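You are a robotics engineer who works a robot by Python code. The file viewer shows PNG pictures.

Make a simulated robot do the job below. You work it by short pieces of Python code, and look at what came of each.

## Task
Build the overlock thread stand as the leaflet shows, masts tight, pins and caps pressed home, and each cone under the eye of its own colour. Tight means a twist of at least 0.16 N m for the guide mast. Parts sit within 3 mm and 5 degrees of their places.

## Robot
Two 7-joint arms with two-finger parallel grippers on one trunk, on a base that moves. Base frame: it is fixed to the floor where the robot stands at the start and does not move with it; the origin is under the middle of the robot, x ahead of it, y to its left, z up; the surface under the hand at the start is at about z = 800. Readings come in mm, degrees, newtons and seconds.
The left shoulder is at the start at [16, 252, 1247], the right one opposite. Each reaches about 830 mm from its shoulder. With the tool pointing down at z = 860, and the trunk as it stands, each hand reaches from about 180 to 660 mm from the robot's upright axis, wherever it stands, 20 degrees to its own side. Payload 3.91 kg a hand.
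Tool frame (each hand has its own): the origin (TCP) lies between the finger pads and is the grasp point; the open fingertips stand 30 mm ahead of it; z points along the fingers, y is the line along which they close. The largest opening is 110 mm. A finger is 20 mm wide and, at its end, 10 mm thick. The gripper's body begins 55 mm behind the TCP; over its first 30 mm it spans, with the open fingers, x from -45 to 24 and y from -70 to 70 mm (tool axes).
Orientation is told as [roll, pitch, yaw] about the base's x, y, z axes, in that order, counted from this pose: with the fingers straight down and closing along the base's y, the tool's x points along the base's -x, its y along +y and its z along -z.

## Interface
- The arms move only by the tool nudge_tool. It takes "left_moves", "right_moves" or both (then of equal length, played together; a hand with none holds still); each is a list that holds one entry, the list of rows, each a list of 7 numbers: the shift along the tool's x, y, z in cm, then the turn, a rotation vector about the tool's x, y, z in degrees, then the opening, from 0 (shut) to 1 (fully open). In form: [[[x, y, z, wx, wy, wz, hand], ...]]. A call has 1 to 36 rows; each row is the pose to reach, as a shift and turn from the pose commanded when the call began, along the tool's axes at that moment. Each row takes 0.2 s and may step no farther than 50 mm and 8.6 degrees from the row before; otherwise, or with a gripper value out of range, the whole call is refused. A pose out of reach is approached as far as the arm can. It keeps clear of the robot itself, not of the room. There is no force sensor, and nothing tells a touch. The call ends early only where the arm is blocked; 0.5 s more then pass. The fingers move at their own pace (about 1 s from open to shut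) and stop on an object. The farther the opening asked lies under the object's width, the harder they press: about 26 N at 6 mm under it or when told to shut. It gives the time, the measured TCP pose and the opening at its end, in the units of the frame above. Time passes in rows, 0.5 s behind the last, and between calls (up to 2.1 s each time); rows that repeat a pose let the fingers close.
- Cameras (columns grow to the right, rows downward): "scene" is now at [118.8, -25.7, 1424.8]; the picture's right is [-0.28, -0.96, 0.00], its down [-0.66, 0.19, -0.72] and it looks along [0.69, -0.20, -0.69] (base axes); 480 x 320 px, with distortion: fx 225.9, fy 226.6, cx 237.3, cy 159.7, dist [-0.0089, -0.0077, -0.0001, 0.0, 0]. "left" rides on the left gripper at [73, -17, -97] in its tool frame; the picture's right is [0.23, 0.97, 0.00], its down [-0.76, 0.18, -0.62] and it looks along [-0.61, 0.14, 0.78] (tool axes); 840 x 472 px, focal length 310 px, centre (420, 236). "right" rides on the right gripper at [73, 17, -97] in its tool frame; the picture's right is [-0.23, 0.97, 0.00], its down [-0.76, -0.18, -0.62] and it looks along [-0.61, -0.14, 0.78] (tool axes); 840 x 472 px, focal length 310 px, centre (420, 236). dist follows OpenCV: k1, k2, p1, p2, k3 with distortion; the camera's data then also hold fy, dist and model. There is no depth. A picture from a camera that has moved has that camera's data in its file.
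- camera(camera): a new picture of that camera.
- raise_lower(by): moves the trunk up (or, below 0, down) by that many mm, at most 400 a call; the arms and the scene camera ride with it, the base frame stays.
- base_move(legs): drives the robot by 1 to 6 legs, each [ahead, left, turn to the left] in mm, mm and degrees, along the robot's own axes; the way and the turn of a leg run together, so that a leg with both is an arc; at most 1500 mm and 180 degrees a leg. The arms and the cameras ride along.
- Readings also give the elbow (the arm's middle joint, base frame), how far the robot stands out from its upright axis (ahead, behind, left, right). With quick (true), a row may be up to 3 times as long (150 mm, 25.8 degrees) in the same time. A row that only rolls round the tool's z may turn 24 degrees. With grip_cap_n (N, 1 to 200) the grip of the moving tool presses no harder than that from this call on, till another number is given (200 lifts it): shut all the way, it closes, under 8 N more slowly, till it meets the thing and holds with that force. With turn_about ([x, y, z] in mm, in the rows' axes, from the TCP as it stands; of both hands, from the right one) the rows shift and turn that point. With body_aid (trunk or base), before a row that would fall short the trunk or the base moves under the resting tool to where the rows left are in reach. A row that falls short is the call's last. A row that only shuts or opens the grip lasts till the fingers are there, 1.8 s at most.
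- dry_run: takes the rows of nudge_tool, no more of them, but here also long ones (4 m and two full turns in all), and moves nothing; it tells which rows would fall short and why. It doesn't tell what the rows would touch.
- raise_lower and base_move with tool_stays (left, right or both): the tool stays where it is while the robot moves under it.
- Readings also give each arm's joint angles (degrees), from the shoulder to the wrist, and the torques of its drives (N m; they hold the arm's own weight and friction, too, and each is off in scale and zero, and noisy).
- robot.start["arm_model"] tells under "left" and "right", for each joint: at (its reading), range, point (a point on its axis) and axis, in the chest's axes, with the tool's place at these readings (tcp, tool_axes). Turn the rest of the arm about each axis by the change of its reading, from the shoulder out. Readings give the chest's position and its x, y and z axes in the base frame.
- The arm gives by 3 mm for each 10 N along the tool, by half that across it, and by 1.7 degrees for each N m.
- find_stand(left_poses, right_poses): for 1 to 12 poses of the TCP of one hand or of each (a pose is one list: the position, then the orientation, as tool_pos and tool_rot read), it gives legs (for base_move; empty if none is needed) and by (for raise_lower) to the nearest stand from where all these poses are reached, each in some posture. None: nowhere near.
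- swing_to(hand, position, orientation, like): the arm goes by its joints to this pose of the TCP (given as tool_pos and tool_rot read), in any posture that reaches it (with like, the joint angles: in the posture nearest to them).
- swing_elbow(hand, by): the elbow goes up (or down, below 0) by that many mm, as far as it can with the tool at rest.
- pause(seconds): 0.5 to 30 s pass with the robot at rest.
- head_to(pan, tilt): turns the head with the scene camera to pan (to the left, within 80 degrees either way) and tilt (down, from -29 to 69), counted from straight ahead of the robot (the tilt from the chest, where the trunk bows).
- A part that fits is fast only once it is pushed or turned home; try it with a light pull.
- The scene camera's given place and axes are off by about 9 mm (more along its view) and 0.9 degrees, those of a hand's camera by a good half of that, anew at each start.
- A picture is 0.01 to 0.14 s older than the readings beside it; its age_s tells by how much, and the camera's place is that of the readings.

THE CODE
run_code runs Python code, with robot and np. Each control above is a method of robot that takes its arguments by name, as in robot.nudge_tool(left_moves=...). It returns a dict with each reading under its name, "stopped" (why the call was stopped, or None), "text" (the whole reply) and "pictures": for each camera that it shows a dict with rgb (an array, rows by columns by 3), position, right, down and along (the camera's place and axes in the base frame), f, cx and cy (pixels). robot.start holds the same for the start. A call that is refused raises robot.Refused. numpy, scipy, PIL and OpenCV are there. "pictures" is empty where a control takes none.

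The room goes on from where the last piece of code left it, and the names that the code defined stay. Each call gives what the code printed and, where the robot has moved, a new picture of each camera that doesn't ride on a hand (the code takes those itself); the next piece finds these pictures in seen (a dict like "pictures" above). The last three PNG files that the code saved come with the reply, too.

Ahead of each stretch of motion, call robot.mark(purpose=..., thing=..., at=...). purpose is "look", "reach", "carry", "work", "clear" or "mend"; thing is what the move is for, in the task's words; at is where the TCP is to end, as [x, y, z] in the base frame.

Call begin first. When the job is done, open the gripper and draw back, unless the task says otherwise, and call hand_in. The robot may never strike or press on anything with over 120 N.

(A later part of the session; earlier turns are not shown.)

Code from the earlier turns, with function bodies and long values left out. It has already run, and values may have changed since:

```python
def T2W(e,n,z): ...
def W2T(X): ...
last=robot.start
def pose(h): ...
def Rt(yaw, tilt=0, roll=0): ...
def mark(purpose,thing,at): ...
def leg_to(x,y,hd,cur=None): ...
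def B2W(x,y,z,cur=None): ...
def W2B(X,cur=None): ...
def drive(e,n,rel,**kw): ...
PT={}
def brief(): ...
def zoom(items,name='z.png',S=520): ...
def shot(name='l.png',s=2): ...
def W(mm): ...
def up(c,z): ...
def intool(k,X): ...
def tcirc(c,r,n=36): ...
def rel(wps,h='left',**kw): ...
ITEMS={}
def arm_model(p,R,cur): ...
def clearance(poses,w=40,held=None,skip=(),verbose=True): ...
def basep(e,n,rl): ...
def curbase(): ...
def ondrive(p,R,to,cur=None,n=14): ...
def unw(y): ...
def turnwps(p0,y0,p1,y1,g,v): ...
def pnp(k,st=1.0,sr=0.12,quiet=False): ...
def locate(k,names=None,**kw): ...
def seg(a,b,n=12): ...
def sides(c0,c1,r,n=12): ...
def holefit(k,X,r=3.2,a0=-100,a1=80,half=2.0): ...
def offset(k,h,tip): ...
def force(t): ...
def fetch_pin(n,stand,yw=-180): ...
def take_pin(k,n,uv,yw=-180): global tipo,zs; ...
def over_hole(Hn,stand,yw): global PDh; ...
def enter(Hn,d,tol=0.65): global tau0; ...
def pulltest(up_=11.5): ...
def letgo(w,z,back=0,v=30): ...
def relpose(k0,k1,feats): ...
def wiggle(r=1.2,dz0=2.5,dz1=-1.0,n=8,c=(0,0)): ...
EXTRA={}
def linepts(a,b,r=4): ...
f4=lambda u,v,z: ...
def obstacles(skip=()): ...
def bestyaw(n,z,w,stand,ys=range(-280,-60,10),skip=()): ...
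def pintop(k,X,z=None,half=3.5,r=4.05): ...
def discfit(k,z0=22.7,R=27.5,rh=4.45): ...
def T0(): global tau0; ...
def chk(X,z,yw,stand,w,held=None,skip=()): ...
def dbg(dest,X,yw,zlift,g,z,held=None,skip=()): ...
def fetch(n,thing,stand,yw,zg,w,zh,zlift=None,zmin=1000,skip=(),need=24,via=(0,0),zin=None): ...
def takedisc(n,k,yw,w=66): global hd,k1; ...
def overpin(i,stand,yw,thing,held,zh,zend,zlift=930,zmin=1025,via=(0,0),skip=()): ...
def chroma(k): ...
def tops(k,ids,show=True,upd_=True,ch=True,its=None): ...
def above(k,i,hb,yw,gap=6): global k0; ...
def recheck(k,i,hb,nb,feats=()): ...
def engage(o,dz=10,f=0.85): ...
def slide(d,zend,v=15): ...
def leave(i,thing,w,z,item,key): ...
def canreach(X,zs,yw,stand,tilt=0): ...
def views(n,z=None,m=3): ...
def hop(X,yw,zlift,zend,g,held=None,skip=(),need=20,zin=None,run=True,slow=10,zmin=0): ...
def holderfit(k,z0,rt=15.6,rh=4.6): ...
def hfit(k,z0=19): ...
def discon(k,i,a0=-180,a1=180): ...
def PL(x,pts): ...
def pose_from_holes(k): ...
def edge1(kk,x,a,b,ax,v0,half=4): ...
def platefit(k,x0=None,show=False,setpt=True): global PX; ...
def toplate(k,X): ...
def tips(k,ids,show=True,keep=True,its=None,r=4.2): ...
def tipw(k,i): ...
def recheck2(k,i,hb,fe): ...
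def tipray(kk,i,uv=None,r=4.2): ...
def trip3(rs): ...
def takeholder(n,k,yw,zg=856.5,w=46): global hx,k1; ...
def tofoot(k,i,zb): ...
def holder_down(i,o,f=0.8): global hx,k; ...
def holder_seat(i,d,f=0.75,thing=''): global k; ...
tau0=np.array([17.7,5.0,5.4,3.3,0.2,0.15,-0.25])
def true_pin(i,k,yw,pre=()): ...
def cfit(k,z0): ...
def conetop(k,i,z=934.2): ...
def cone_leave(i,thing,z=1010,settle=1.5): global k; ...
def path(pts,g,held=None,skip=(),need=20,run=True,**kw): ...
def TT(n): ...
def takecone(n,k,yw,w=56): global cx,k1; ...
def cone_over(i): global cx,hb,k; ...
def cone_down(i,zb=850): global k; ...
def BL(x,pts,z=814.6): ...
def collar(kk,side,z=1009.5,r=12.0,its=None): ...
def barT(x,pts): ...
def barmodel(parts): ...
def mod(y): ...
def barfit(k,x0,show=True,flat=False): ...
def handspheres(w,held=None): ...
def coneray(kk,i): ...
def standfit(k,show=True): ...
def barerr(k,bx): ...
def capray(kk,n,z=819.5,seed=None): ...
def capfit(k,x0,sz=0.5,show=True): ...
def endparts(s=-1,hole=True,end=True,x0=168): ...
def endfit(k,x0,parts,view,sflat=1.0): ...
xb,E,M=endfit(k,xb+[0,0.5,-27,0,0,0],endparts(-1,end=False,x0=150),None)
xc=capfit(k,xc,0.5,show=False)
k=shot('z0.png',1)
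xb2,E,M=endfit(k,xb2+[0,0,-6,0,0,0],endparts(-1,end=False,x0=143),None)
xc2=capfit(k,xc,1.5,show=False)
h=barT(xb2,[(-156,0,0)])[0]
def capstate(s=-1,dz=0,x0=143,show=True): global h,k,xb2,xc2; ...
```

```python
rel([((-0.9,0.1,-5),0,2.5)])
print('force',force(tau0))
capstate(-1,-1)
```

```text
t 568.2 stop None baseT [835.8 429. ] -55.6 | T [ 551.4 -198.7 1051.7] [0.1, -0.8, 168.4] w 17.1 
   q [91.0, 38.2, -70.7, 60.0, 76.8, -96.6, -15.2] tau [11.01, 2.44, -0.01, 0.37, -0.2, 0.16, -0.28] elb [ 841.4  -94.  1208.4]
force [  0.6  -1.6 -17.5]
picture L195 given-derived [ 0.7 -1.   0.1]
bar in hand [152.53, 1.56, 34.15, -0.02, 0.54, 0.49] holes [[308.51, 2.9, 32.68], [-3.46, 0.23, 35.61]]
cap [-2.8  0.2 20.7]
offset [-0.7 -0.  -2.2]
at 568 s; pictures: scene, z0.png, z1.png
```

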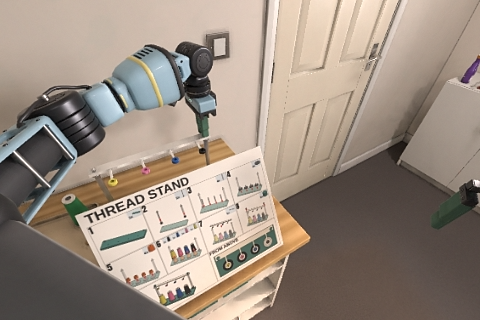

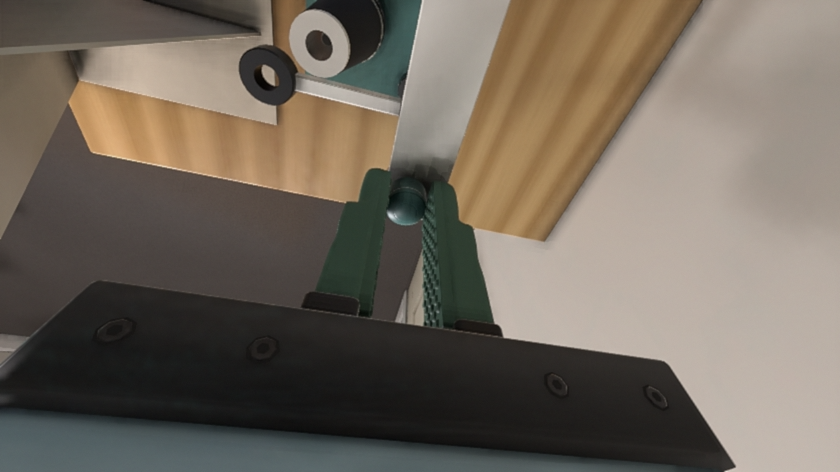

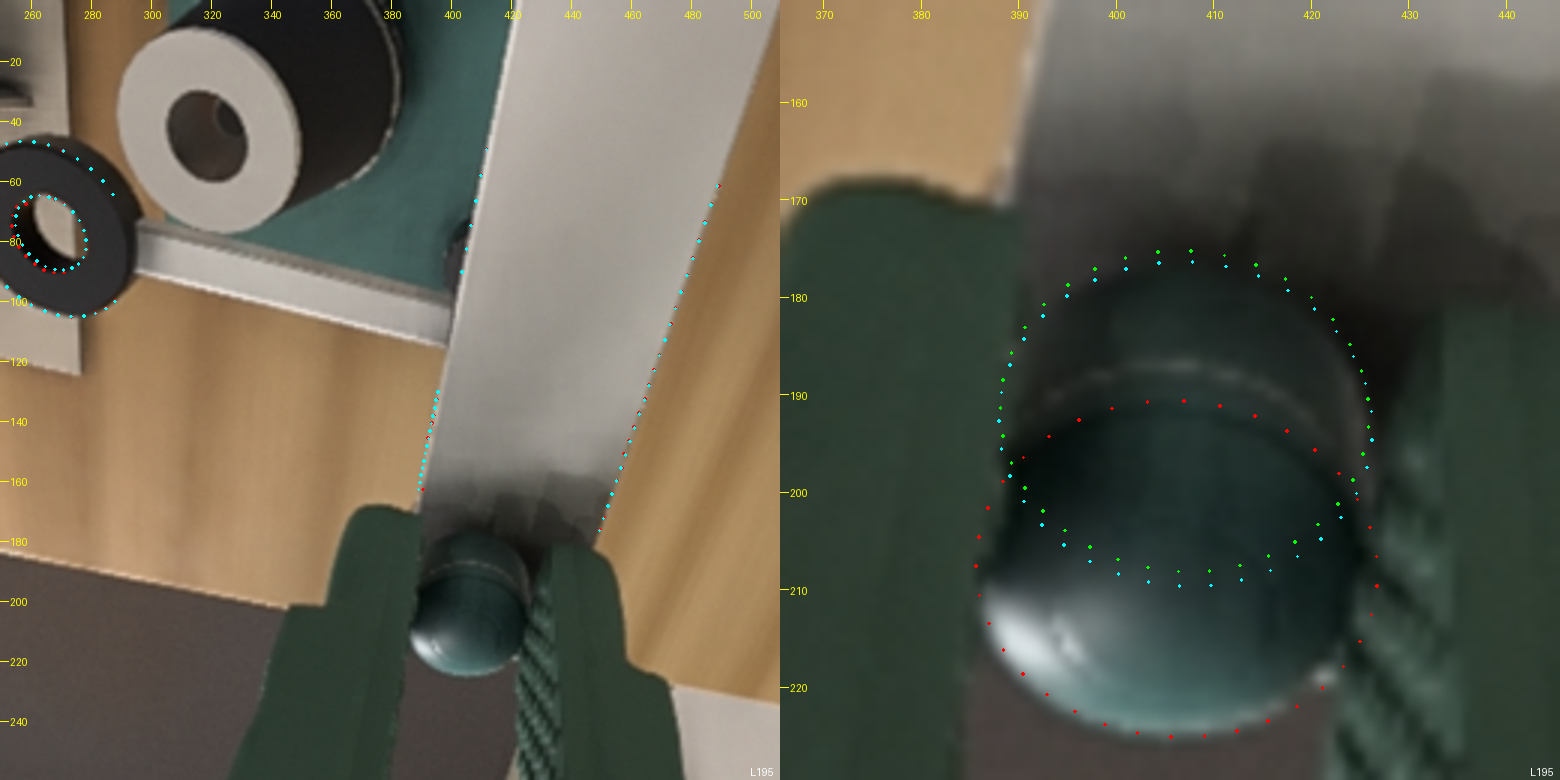

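```python
z0=pose('left')[0][2]
rel([((0.6,0,12.5),0,5)])
print('pull F',force(tau0),'rose',round(pose('left')[0][2]-z0,1))
capstate(-1,1)
```

```text
t 569.7 stop None baseT [835.9 428.9] -55.6 | T [ 552.  -199.3 1057.9] [0.1, -0.3, 168.3] w 17.1 
   q [91.5, 38.3, -70.5, 60.4, 76.8, -97.6, -14.9] tau [20.59, 2.75, 3.88, 1.89, -0.17, -0.25, -0.27] elb [ 841.5  -94.9 1209.6]
pull F [ 2.5 -0.4 -0.6] rose 6.2
picture L196 given-derived [1.  0.7 0.7]
bar in hand [152.15, 1.15, 40.13, 0.04, 0.52, 0.38] holes [[308.14, 2.19, 38.7], [-3.84, 0.1, 41.55]]
cap [-3.3  0.2 21.1]
offset [-0.5  0.1 -7.8]
at 570 s; pictures: scene, z0.png, z1.png
```

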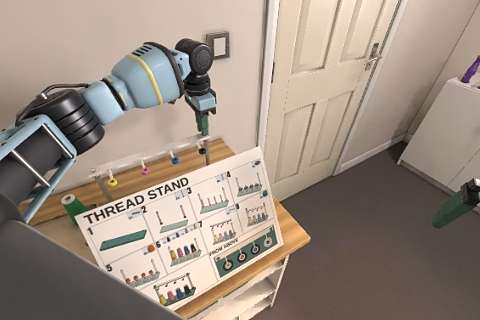

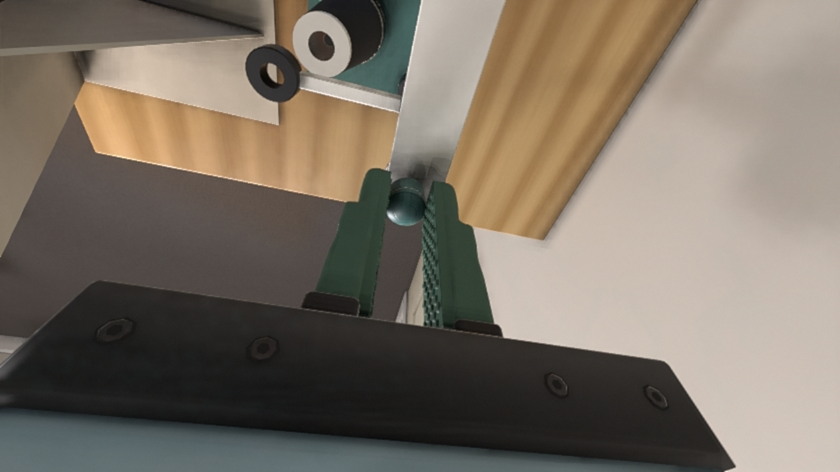

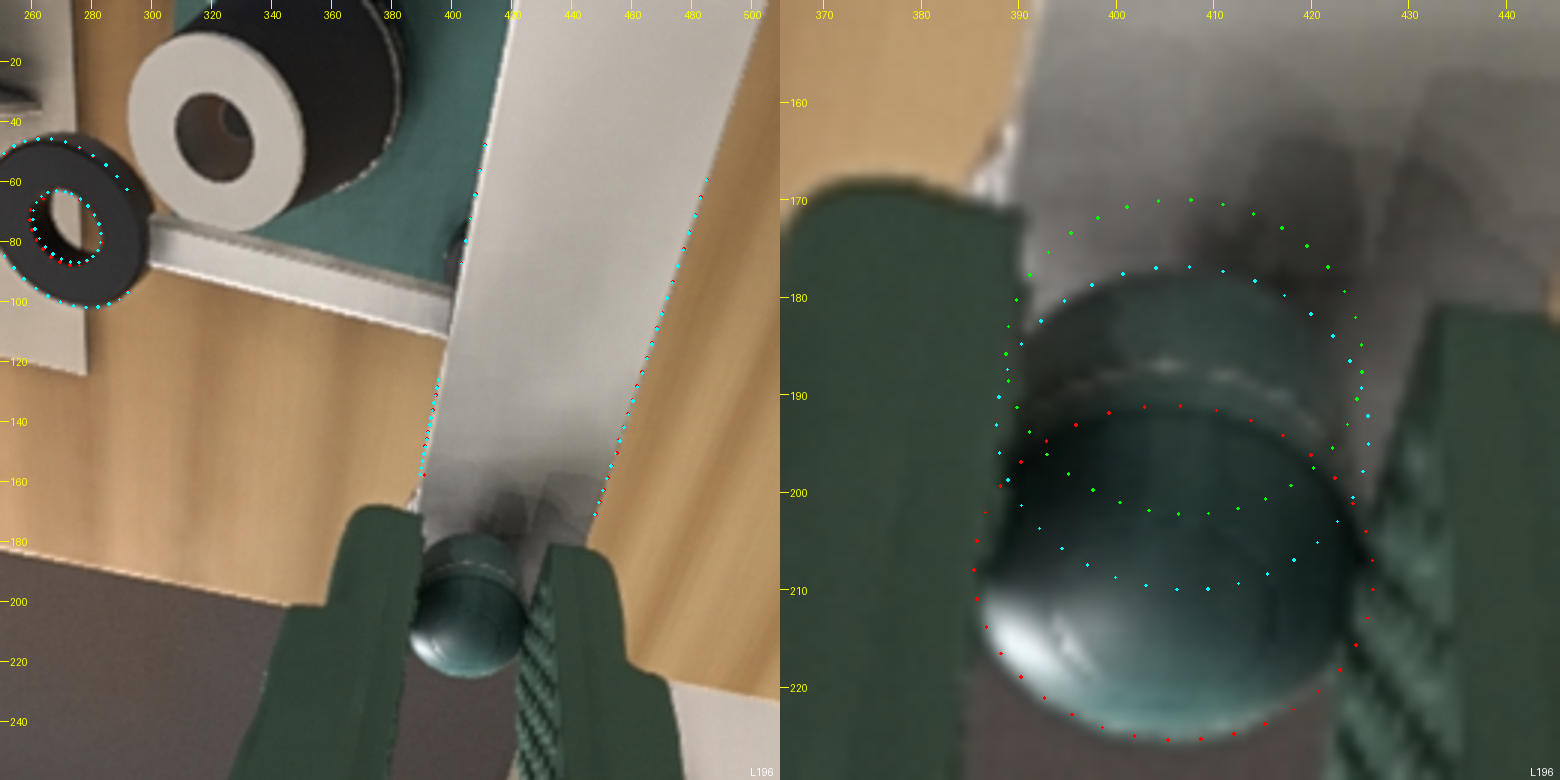

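```python
mark('work','press the cap home on the right mast peg',T2W(551.4,-198.6,1049))
rel([((-0.3,0.4,-6),0,6),((-1.5,0.7,-20),0,5)])
print('force',force(tau0))
capstate(-1,-7)
```

```text
t 571.3 stop None baseT [835.9 428.9] -55.6 | T [ 550.  -199.6 1046.9] [0.4, -0.8, 168.3] w 16.9 
   q [90.3, 38.0, -70.4, 60.0, 76.1, -96.3, -15.0] tau [8.22, 1.28, -1.23, 0.84, 0.22, 0.43, -0.27] elb [ 839.7  -94.5 1205.8]
force [ -1.   -0.1 -22.5]
picture L197 given-derived [1.9 0.3 0.7]
bar in hand [153.4, 0.49, 25.2, 0.99, 2.7, -0.13] holes [[309.22, 0.19, 17.84], [-2.43, 0.79, 32.55]]
cap [-1.6  0.7 17.4]
offset [-0.9 -0.1 -2.5]
at 571 s; pictures: scene, z0.png, z1.png
```

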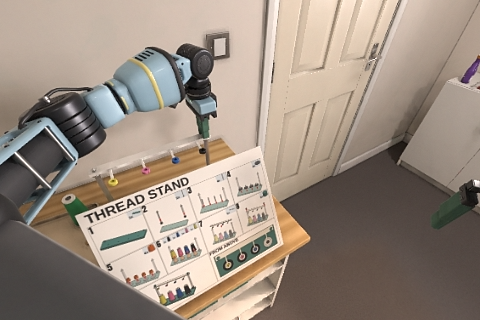

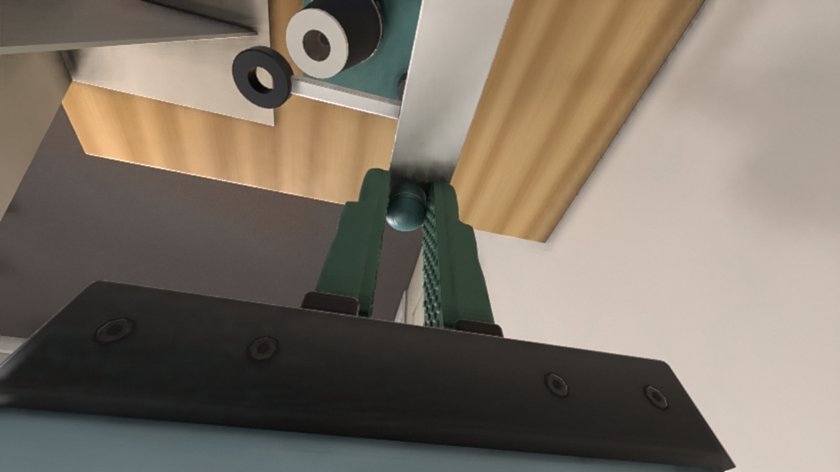

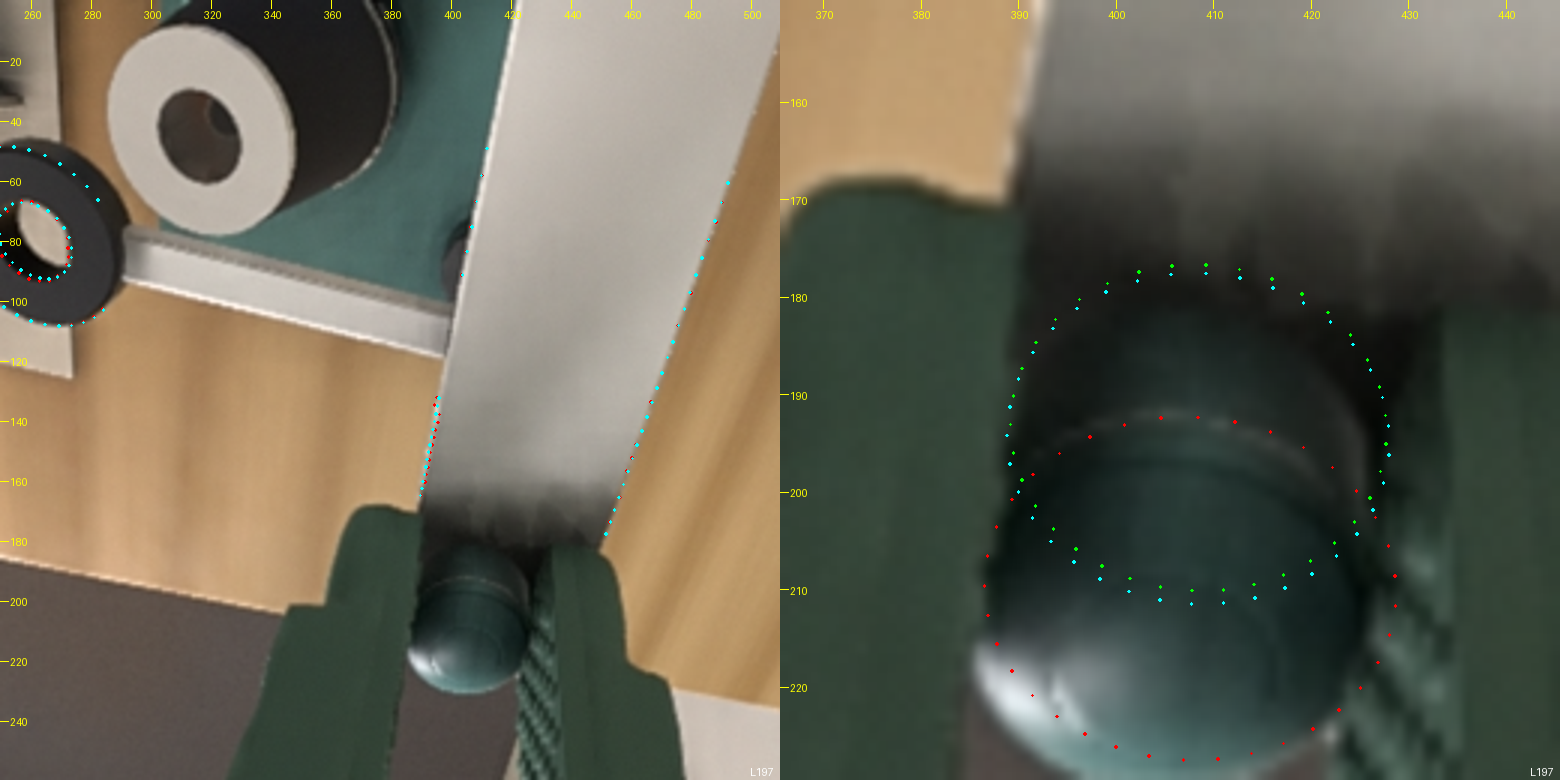

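```python
xc2=capfit(k,np.array([-3.2,0.2,16.5]),1.5,show=False)
xb2,E,M=endfit(k,np.array([152.5,1.4,29.7,0,0.5,0.45]),endparts(-1,end=False,x0=143),None,sflat=0.3)
h=barT(xb2,[(-156,0,0)])[0];print('offset',offset(k,h,xc2+[0,0,12.7]))
zoom([(k,360,130,130,[E,M]),(k,406,200,40,[tcirc(xc2,9),tcirc(xc2+[0,0,12.7],9),tcirc(h,9)])],'z1.png',S=780)
import sys
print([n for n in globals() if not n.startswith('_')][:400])
```

```text
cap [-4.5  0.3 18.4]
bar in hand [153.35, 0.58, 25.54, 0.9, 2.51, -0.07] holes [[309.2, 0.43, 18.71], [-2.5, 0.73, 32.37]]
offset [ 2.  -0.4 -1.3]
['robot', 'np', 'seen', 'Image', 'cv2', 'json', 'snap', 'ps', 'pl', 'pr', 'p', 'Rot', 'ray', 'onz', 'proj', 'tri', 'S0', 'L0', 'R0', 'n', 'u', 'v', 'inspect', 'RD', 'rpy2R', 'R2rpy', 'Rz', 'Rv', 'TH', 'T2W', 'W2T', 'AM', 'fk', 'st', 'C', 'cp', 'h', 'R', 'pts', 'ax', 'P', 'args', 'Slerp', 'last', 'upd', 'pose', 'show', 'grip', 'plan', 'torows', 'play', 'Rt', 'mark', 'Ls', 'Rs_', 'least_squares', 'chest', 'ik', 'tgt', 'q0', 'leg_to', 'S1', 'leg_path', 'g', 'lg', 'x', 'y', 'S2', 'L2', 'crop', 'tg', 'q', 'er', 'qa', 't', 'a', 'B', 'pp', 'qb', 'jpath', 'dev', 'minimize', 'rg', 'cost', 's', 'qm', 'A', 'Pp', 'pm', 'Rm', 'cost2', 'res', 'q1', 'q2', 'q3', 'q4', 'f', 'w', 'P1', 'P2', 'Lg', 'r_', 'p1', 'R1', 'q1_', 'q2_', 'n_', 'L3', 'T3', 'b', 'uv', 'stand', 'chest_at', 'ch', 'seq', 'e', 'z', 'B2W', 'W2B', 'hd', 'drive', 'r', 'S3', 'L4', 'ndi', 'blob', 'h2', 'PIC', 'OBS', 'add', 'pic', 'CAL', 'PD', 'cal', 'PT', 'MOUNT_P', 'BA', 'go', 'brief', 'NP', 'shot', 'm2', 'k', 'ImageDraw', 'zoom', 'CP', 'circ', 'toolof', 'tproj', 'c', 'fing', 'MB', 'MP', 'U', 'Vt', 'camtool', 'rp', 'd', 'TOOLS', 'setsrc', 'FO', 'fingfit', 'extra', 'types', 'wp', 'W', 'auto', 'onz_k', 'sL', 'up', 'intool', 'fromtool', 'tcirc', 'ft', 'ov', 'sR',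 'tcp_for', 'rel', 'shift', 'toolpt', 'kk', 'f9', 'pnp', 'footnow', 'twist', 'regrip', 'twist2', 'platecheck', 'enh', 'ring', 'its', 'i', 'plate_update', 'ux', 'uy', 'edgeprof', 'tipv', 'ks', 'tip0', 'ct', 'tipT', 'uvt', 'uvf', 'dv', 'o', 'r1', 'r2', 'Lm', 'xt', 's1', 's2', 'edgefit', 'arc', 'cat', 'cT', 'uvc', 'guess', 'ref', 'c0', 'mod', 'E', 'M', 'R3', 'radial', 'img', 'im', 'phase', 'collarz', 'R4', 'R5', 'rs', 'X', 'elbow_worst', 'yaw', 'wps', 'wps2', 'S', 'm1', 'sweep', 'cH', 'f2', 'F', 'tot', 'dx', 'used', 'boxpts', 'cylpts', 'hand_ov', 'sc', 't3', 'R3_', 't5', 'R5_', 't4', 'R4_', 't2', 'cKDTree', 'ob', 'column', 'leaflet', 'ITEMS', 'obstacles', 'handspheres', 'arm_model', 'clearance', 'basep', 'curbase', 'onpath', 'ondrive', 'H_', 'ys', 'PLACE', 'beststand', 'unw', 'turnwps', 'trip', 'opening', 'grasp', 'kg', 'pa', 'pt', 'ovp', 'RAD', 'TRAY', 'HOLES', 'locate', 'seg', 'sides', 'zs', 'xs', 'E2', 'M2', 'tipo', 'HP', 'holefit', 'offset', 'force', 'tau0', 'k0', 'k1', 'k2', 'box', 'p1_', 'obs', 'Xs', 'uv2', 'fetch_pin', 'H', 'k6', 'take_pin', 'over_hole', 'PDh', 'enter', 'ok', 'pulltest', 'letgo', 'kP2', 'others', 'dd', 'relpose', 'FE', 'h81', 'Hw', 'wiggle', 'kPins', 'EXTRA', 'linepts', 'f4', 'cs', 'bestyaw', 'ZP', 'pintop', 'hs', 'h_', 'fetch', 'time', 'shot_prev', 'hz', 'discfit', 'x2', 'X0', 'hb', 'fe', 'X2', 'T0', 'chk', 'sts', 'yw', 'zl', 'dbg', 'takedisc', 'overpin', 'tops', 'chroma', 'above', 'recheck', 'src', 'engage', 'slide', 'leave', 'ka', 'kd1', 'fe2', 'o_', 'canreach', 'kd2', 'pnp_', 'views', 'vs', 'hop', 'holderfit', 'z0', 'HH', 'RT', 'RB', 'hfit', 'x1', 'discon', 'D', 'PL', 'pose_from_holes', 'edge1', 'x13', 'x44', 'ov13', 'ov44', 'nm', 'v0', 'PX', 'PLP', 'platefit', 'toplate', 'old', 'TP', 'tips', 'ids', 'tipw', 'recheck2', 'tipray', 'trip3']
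at 571 s; pictures: z1.png
```

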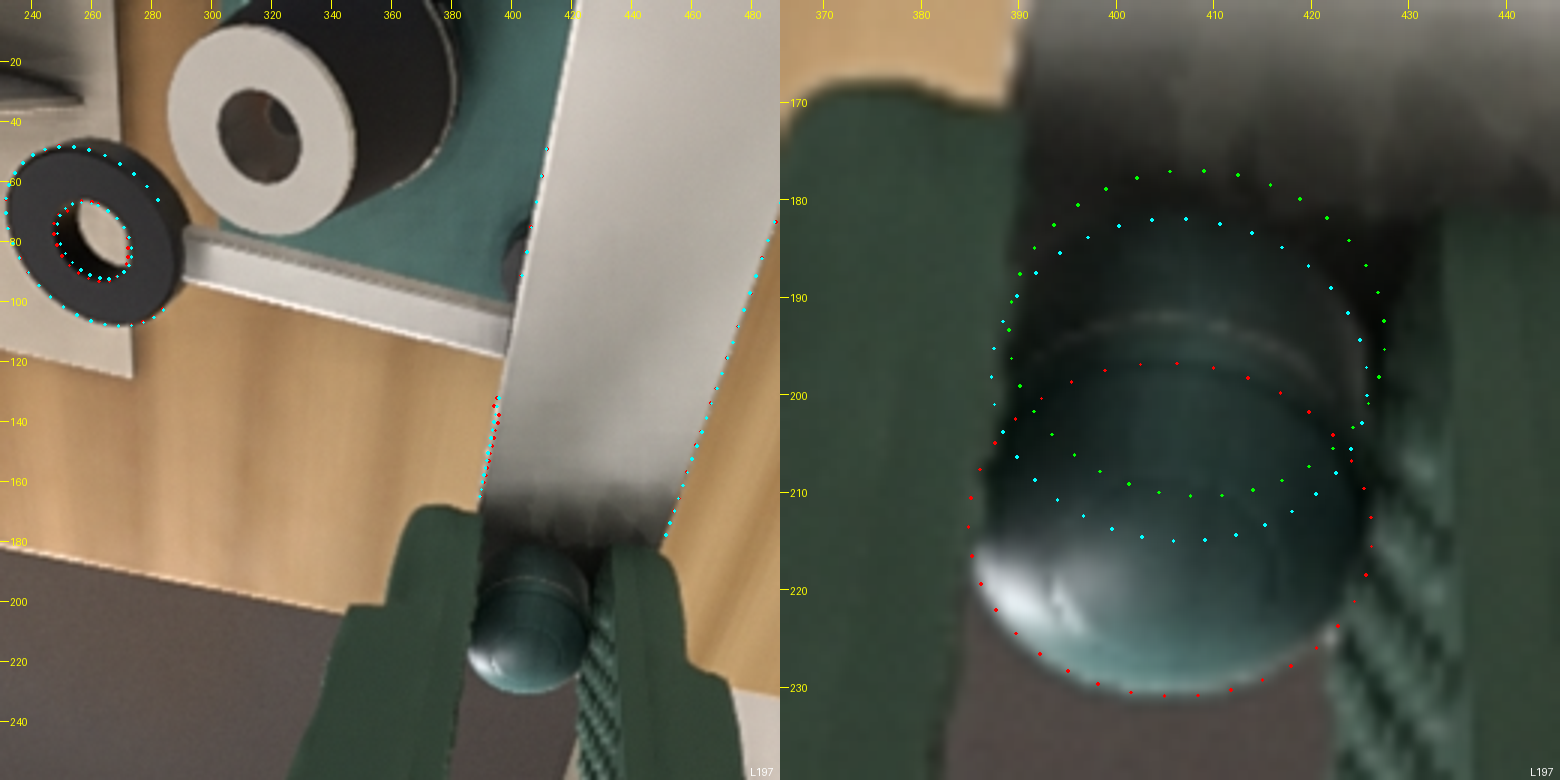

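```python
z0=pose('left')[0][2]
rel([((1.4,0,11.5),0,5)])
print('pull F',force(tau0),'rose',round(pose('left')[0][2]-z0,1))
k=shot('z0.png',1)
xc2=capfit(k,xc2,1.5,show=False)
xb2,E,M=endfit(k,np.array([152.0,1.4,32.5,0,0.5,0.45]),endparts(-1,end=False,x0=141),None,sflat=0.3)
h=barT(xb2,[(-156,0,0)])[0];print('offset',offset(k,h,xc2+[0,0,12.7]))
zoom([(k,360,130,130,[E,M]),(k,406,200,40,[tcirc(xc2,9),tcirc(xc2+[0,0,12.7],9),tcirc(h,9)])],'z1.png',S=780)
```

```text
t 572.4 stop None baseT [835.7 429. ] -55.6 | T [ 549.7 -199.8 1046.5] [0.2, -0.3, 168.4] w 16.8 
   q [90.4, 38.1, -70.2, 60.4, 76.2, -96.9, -14.9] tau [23.03, 3.81, 4.92, 1.63, -0.54, -0.08, -0.34] elb [ 840.4  -94.  1207.1]
pull F [ 2.3 -2.6  3.2] rose -0.4
picture L198 given-derived [ 2.2 -0.1  0.9]
cap [-4.9  0.4 18.1]
bar in hand [152.95, 1.26, 29.45, 0.05, 0.34, 0.27] holes [[308.95, 1.98, 28.52], [-3.04, 0.53, 30.39]]
offset [ 1.9 -0.1  0.4]
at 572 s; pictures: scene, z0.png, z1.png
```

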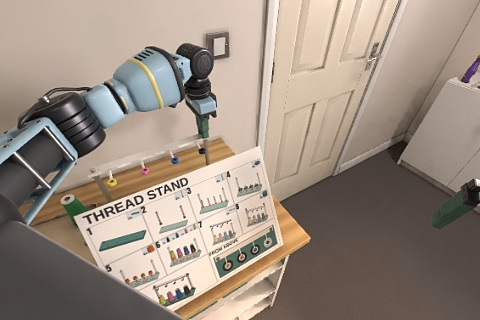

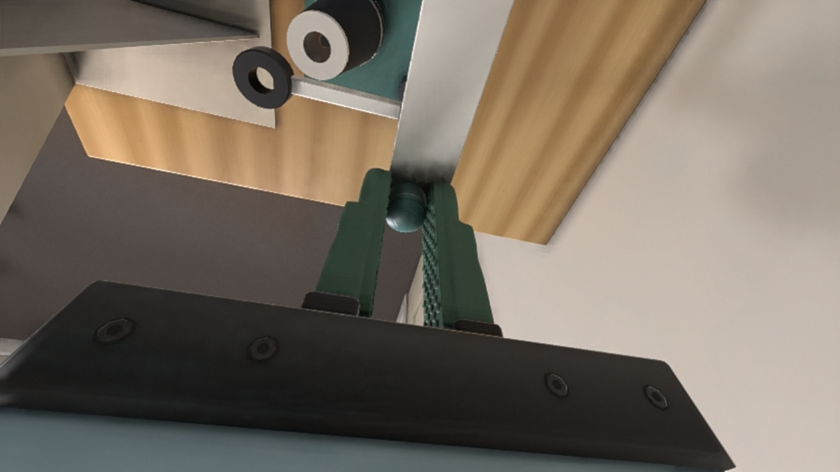

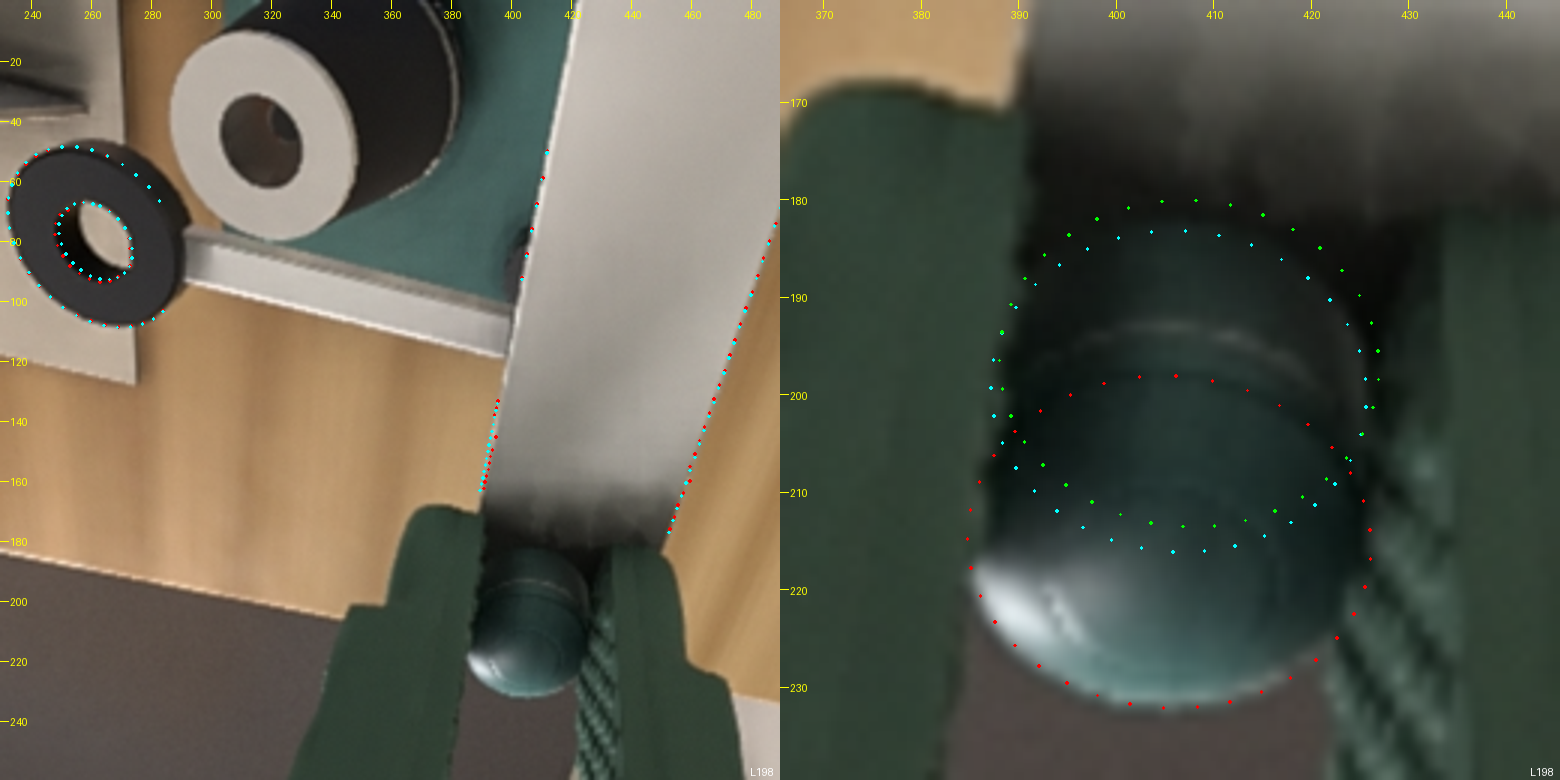

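```python
z0=pose('left')[0][2]
rel([((0.3,0.5,2.5),0,2.5)])
print('pull F',force(tau0),'rose',round(pose('left')[0][2]-z0,1))
k=shot('z0.png',1)
xc2=capfit(k,xc2,1.5,show=False)
xb2,E,M=endfit(k,xb2,endparts(-1,end=False,x0=141),None,sflat=0.3)
h=barT(xb2,[(-156,0,0)])[0];print('offset',offset(k,h,xc2+[0,0,12.7]))
zoom([(k,360,130,130,[E,M]),(k,406,200,40,[tcirc(xc2,9),tcirc(xc2+[0,0,12.7],9),tcirc(h,9)])],'z1.png',S=780)
```

```text
t 573.2 stop None baseT [835.8 428.9] -55.6 | T [ 550.  -199.4 1046.6] [0.3, -0.3, 168.4] w 16.8 
   q [90.3, 38.3, -70.2, 60.8, 76.1, -96.9, -14.7] tau [24.87, 4.54, 6.2, 3.19, -0.02, -0.75, -0.24] elb [ 843.3  -90.9 1205.4]
pull F [5.6 0.7 8.5] rose 0.1
picture L199 given-derived [ 2.2 -0.1  0.9]
cap [-5.   0.4 18.3]
bar in hand [152.68, 1.45, 29.81, -0.01, 0.13, 0.37] holes [[308.68, 2.45, 29.47], [-3.31, 0.45, 30.15]]
offset [ 1.7 -0.1  0.8]
at 573 s; pictures: scene, z0.png, z1.png
```

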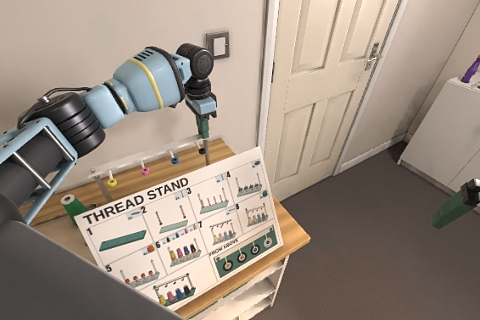

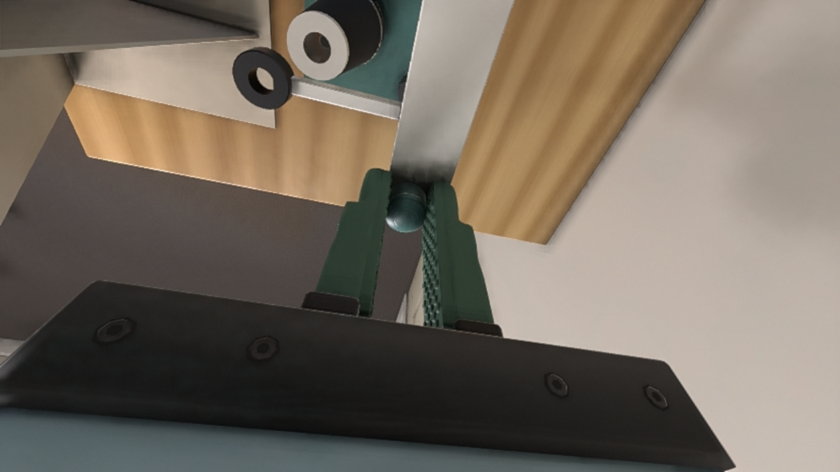

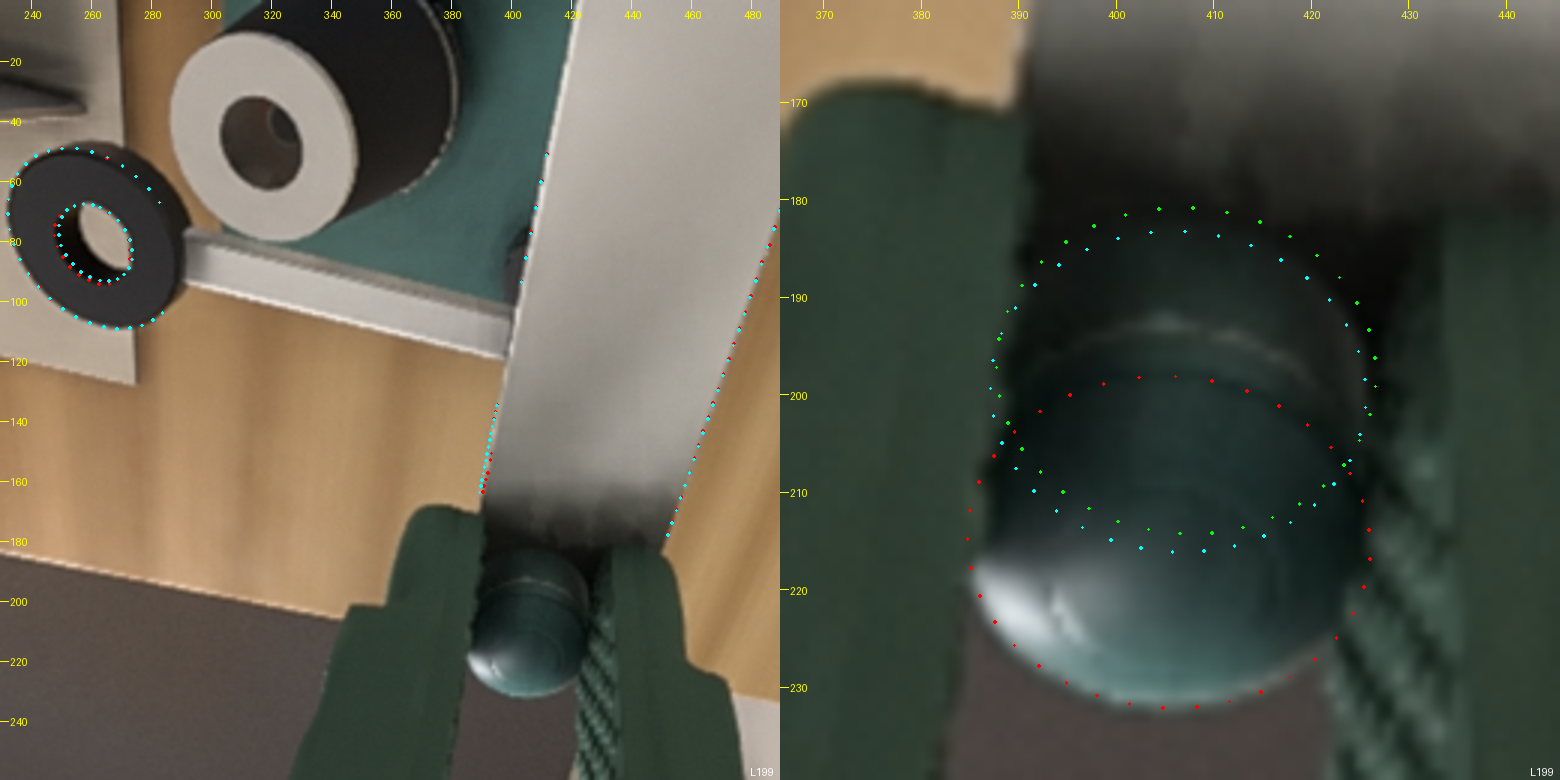

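```python
mark('clear','cap on the right mast',T2W(550,-199.4,1095))
letgo(28,1095,back=2)
k=shot('l.png',1)
xb3,E,M=endfit(k,np.array([152.5,1.4,30.2+pose('left')[0][2]-1046.6,0,0,0.4]),endparts(-1),None,sflat=0.5)
h=barT(xb3,[(-156,0,0)])[0]
zoom([(k,380,110,110,[E,M]),(k,408,163,30,[tcirc(h,9),tcirc(h+[0,0,-13],9)])],'z1.png',S=780)
```

```text
t 575.1 stop None baseT [835.9 428.9] -55.6 | T [ 551.6 -197.1 1099.8] [0.3, -0.3, 168.4] w 27.8 
   q [95.6, 37.8, -70.7, 59.8, 78.1, -101.4, -14.8] tau [20.87, 1.23, 4.14, 2.56, 0.18, 0.23, -0.26] elb [ 838.8  -97.4 1233.9]
picture L200 given-derived [ 0.3 -2.9  0.1]
bar in hand [152.46, 2.06, 83.75, 0.06, -0.34, 0.49] holes [[308.46, 3.39, 84.68], [-3.53, 0.72, 82.83]]
at 575 s; pictures: scene, l.png, z1.png
```

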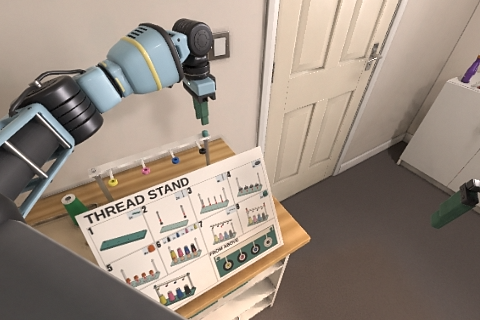

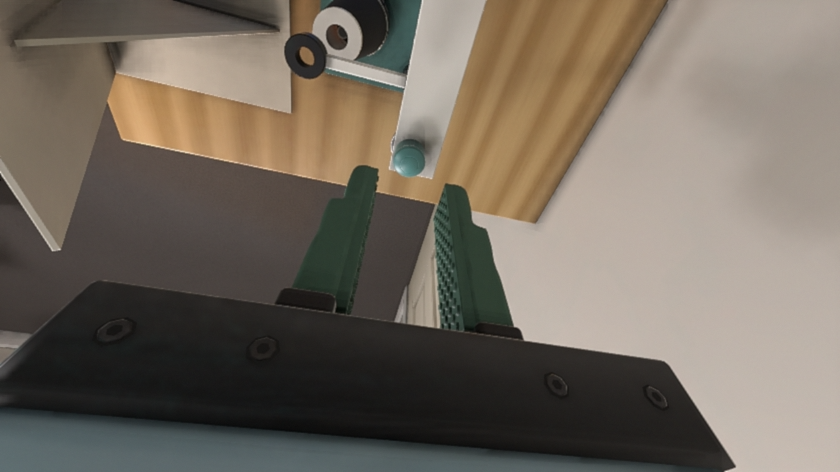

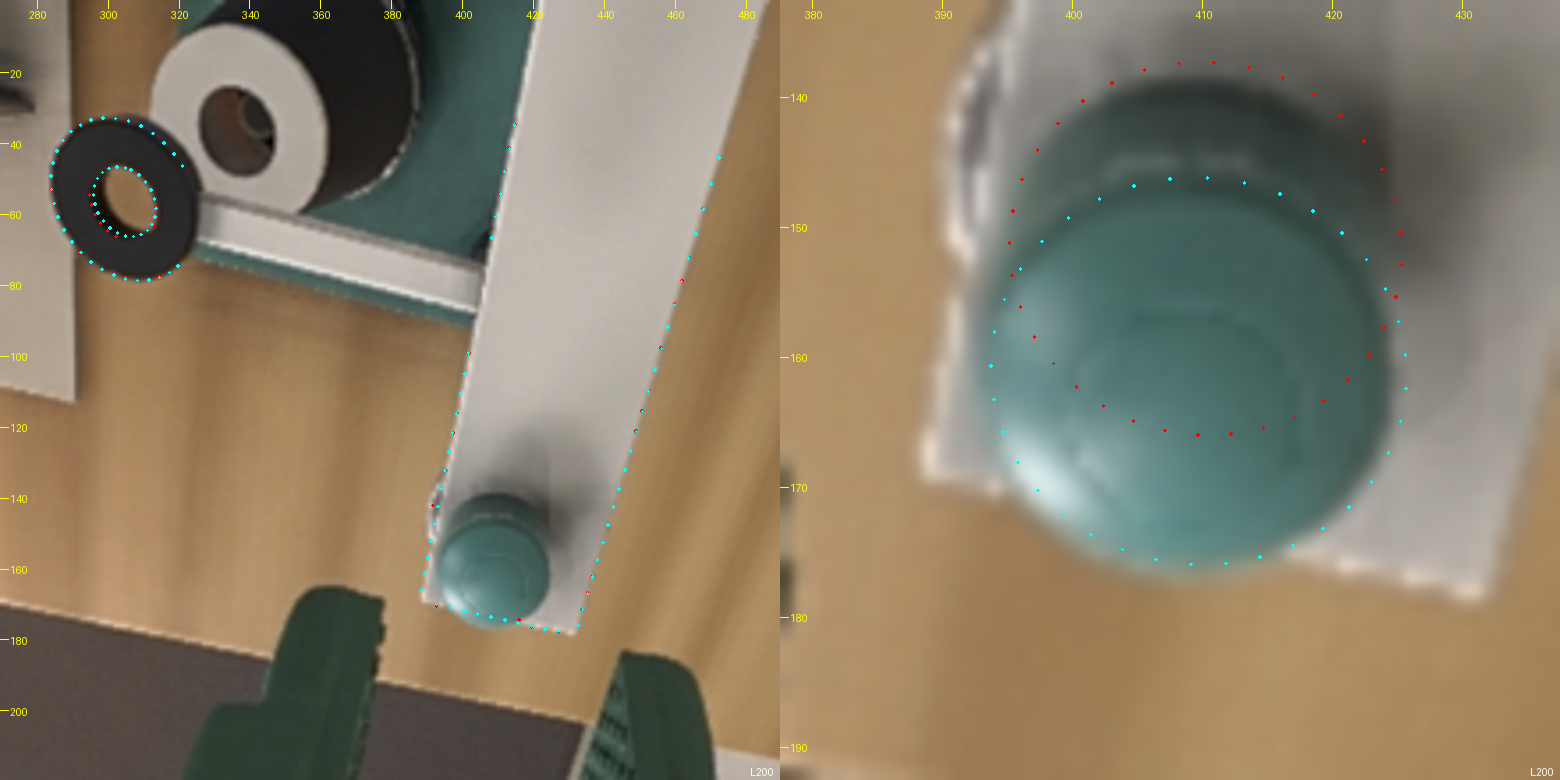

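```python
print({k_:last[k_] for k_ in ['right_tool_pos','right_elbow','trunk travel left (down, up)','stands out','chest position','chest axes']})
print('right T',W2T(last['right_tool_pos']),W2T(last['right_elbow']))
print(TT('cap2'),list(ITEMS),list(EXTRA))
for stn in [(895,432,-46),(900,430,-42),(900,430,-38),(900,430,-50)]:
    canreach(PT['cap2'],[1000,950,900,870,841],-83,stn)
    b=basep(*stn);sh,el,w_,D=arm_model(up(PT['cap2'],841),Rt(-83),b);print('  sh',W2T(sh),'el',W2T(el),D)
    sh,el,w_,D=arm_model(up(PT['cap2'],1090),Rt(-83),b);print('  high: el',W2T(el),D)
    chk(PT['cap2'],841,-83,stn,26,skip=['cap2'])
```

```text
{'right_tool_pos': [452.8, 302.1, 1165.8], 'right_elbow': [481.2, 608.4, 1255.9], 'trunk travel left (down, up)': [-500.0, 14.0], 'stands out': [642.0, 280.0, 505.0, 562.0], 'chest position': [907.7, 260.4, 1251.0], 'chest axes': [[-0.9034, -0.3866, -0.1857], [0.3934, -0.9194, 0.0], [-0.1707, -0.073, 0.9826]]}
right T [ 384.8  385.  1165.8] [ 352.7  690.9 1255.9]
[1349.8 -316.3] ['red', 'green', 'P1', 'P2', 'P3', 'P4', 'cap2', 'peg1', 'D4', 'D3', 'D2', 'D1', 'C4', 'C3', 'C2', 'C1'] ['slat1', 'slat2', 'rim', 'topbar']
(895, 432, -46) -83 left hand would fall short: row 12, 13, 14 (row 12: the arm is stretched; short by 45.0 mm and 0.0 degrees; the last pose is in reach with the trunk moved by -100.0 mm; with body_aid the robot looks for a place from which the rows are in reach)
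  sh [1058.8  239.9 1247.3] el [1209.6  -48.4 1135.2] 663.9054258129389
  high: el [1269.9  -18.  1269.7] 628.5387708199548
clear [('finger/rim', 2), ('body/red', 10), ('cam/red', 17), ('finger/red', 24), ('neck/red', 41)] reach 629 664 q2 74 85
(900, 430, -42) -83 left hand would fall short: row 12, 13, 14 (row 12: the arm is stretched; short by 52.0 mm and 0.0 degrees; the last pose is in reach with the trunk moved by -50.0 mm; with body_aid the robot looks for a place from which the rows are in reach)
  sh [1076.8  249.7 1247.3] el [1218.3  -43.6 1135.2] 664.6191506361977
  high: el [1278.   -15.9 1269.6] 629.2926087221912
clear [('finger/rim', 2), ('body/red', 10), ('cam/red', 17), ('finger/red', 24), ('neck/red', 41)] reach 629 665 q2 68 79
(900, 430, -38) -83 left hand would fall short: row 11, 12, 13, 14 (row 11: the arm is stretched; short by 39.0 mm and 0.0 degrees; the last pose is in reach with the trunk moved by -100.0 mm; with body_aid the robot looks for a place from which the rows are in reach)
  sh [1088.9  262.5 1247.3] el [1224.   -37.2 1135.3] 670.7146284921405
  high: el [1268.3  -18.5 1268.1] 635.7268948796724
clear [('finger/rim', 2), ('body/red', 10), ('cam/red', 17), ('finger/red', 24), ('neck/red', 41)] reach 636 671 q2 62 70
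(900, 430, -50) -83 left hand would fall short: row 12, 13, 14 (row 12: the arm is stretched; short by 6.0 mm and 0.0 degrees; the last pose is in reach with the trunk moved by -50.0 mm; with body_aid the robot looks for a place from which the rows are in reach)
  sh [1050.   226.9 1247.3] el [1205.5  -54.8 1135.1] 657.0585995470765
  high: el [1278.2  -15.9 1270.9] 621.3023219325398
clear [('finger/rim', 2), ('body/red', 10), ('cam/red', 17), ('finger/red', 24), ('neck/red', 41)] reach 622 657 q2 79 93
at 575 s; pictures: scene
```

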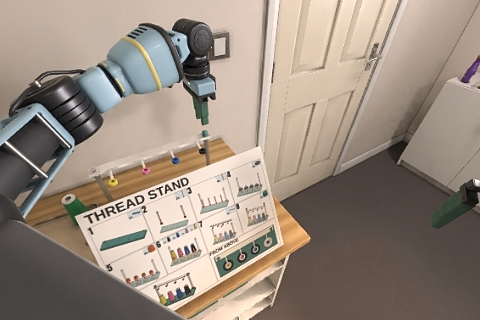

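```python
stn=(900,430,-55.6);to=basep(*stn)
p,R=pose('left')
clearance(ondrive(p,R,to),28)
print(leg_to(*to))
canreach(PT['cap2'],[1040,950,900,870,841],-83,stn)
for yw in(-95,-90,-83,-76,-70):
    Xg=PT['cap2']+Rt(yw)@[2.5,0,0]
    print(yw,end=' ');chk(Xg,841.5,yw,stn,26,skip=['cap2'])
print(ITEMS['red'],ITEMS['cap2'],TT('red'),PT['red'])
# the sweep as it will be from the new stand
bp=W2B(p,curbase());p1=B2W(*bp,to)
Xg=PT['cap2']+Rt(-83)@[2.5,0,0];g_=W2T(Xg)
wps=turnwps(p1,-191.6,T2W(960,-245,1100),-140,W(28),42)+turnwps(T2W(960,-245,1100),-140,T2W(g_[0],g_[1],1040),-83,W(28),42)
```

```text
clear [('finger/sR', 48), ('finger/topbar', 60), ('body/sR', 126), ('body-/sR', 127), ('body/topbar', 140)] reach 582 582 q2 34 34
[-53.543101249740005, 35.32660706036096, 0.0]
(900, 430, -55.6) -83 left hand would fall short: row 13, 14 (row 13: the arm is stretched; short by 28.0 mm and 0.0 degrees; the last pose is in reach with the trunk moved by -50.0 mm; with body_aid the robot looks for a place from which the rows are in reach)
-95 clear [('body/red', 0), ('finger/rim', 6), ('finger/red', 19), ('cam/red', 30), ('neck/red', 40)] reach 618 653 q2 87 102
-90 clear [('body/red', 3), ('finger/rim', 5), ('finger/red', 20), ('cam/red', 25), ('neck/red', 40)] reach 618 653 q2 87 102
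-83 clear [('finger/rim', 4), ('body/red', 8), ('cam/red', 18), ('finger/red', 21), ('neck/red', 40)] reach 617 653 q2 87 102
-76 clear [('finger/rim', 2), ('body/red', 13), ('cam/red', 13), ('finger/red', 24), ('neck/red', 40)] reach 617 653 q2 87 102
-70 clear [('finger/rim', 2), ('cam/red', 10), ('body/red', 18), ('finger/red', 25), ('neck/red', 40)] reach 617 653 q2 87 102
(np.float64(1282.0936101390782), np.float64(-283.42320340672444), 807, 912, 27, 18) [1349.8 -316.3  807.   820.     9.     9. ] [1282.1 -283.4] [1201.7 -529.2  911.2]
at 575 s; pictures: scene
```

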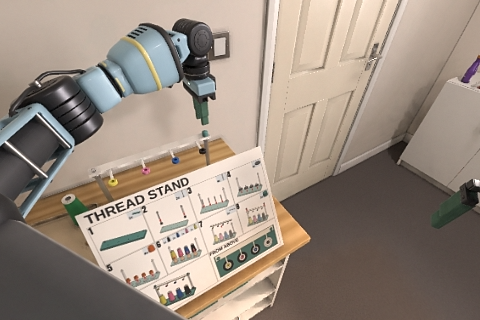

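```python
yw=-80
Xg=PT['cap2']+Rt(yw)@[2.5,0,0];g_=W2T(Xg)
mark('reach','second cap',up(Xg,841.5))
drive(898,430,-55.6);brief()
path([(960,-248,1100,-140,42),(g_[0],g_[1],1040,yw,42)],W(28),need=30)
k=shot('l.png',2);locate(k,['red']);print('cap2 in tool',intool(k,PT['cap2']))
```

```text
t 576.7 stop None baseT [897.8 430.3] -55.4 | T [ 612.3 -197.5 1097.5] [0.3, -0.3, 168.4] w 27.8 
   q [95.6, 37.8, -70.8, 59.8, 78.1, -101.4, -14.8] tau [21.87, 1.53, 4.34, 2.35, 0.19, 0.09, -0.3] elb [ 900.6  -92.7 1235.5]
clear [('finger/sL', 46), ('body/endwall', 56), ('finger/topbar', 58), ('wrist/endwall', 61), ('body-/endwall', 64)] reach 469 618 q2 37 107
t 581.2 stop None baseT [898.  430.3] -55.4 | T [1349.4 -317.6 1038.7] [0.0, 0.0, -80.3] w 27.8 
   q [82.6, 105.4, -91.8, 40.0, 107.8, -81.5, 9.8] tau [-1.78, 8.48, 2.86, -1.32, 0.07, 0.15, -0.25] elb [1260.8  -25.9 1264.8]
picture L201 given-derived [ 1.  -0.9  1. ]
pnp L201 no features
cap2 in tool [  1.1   0.9 219. ]
at 581 s; pictures: scene, l.png
```

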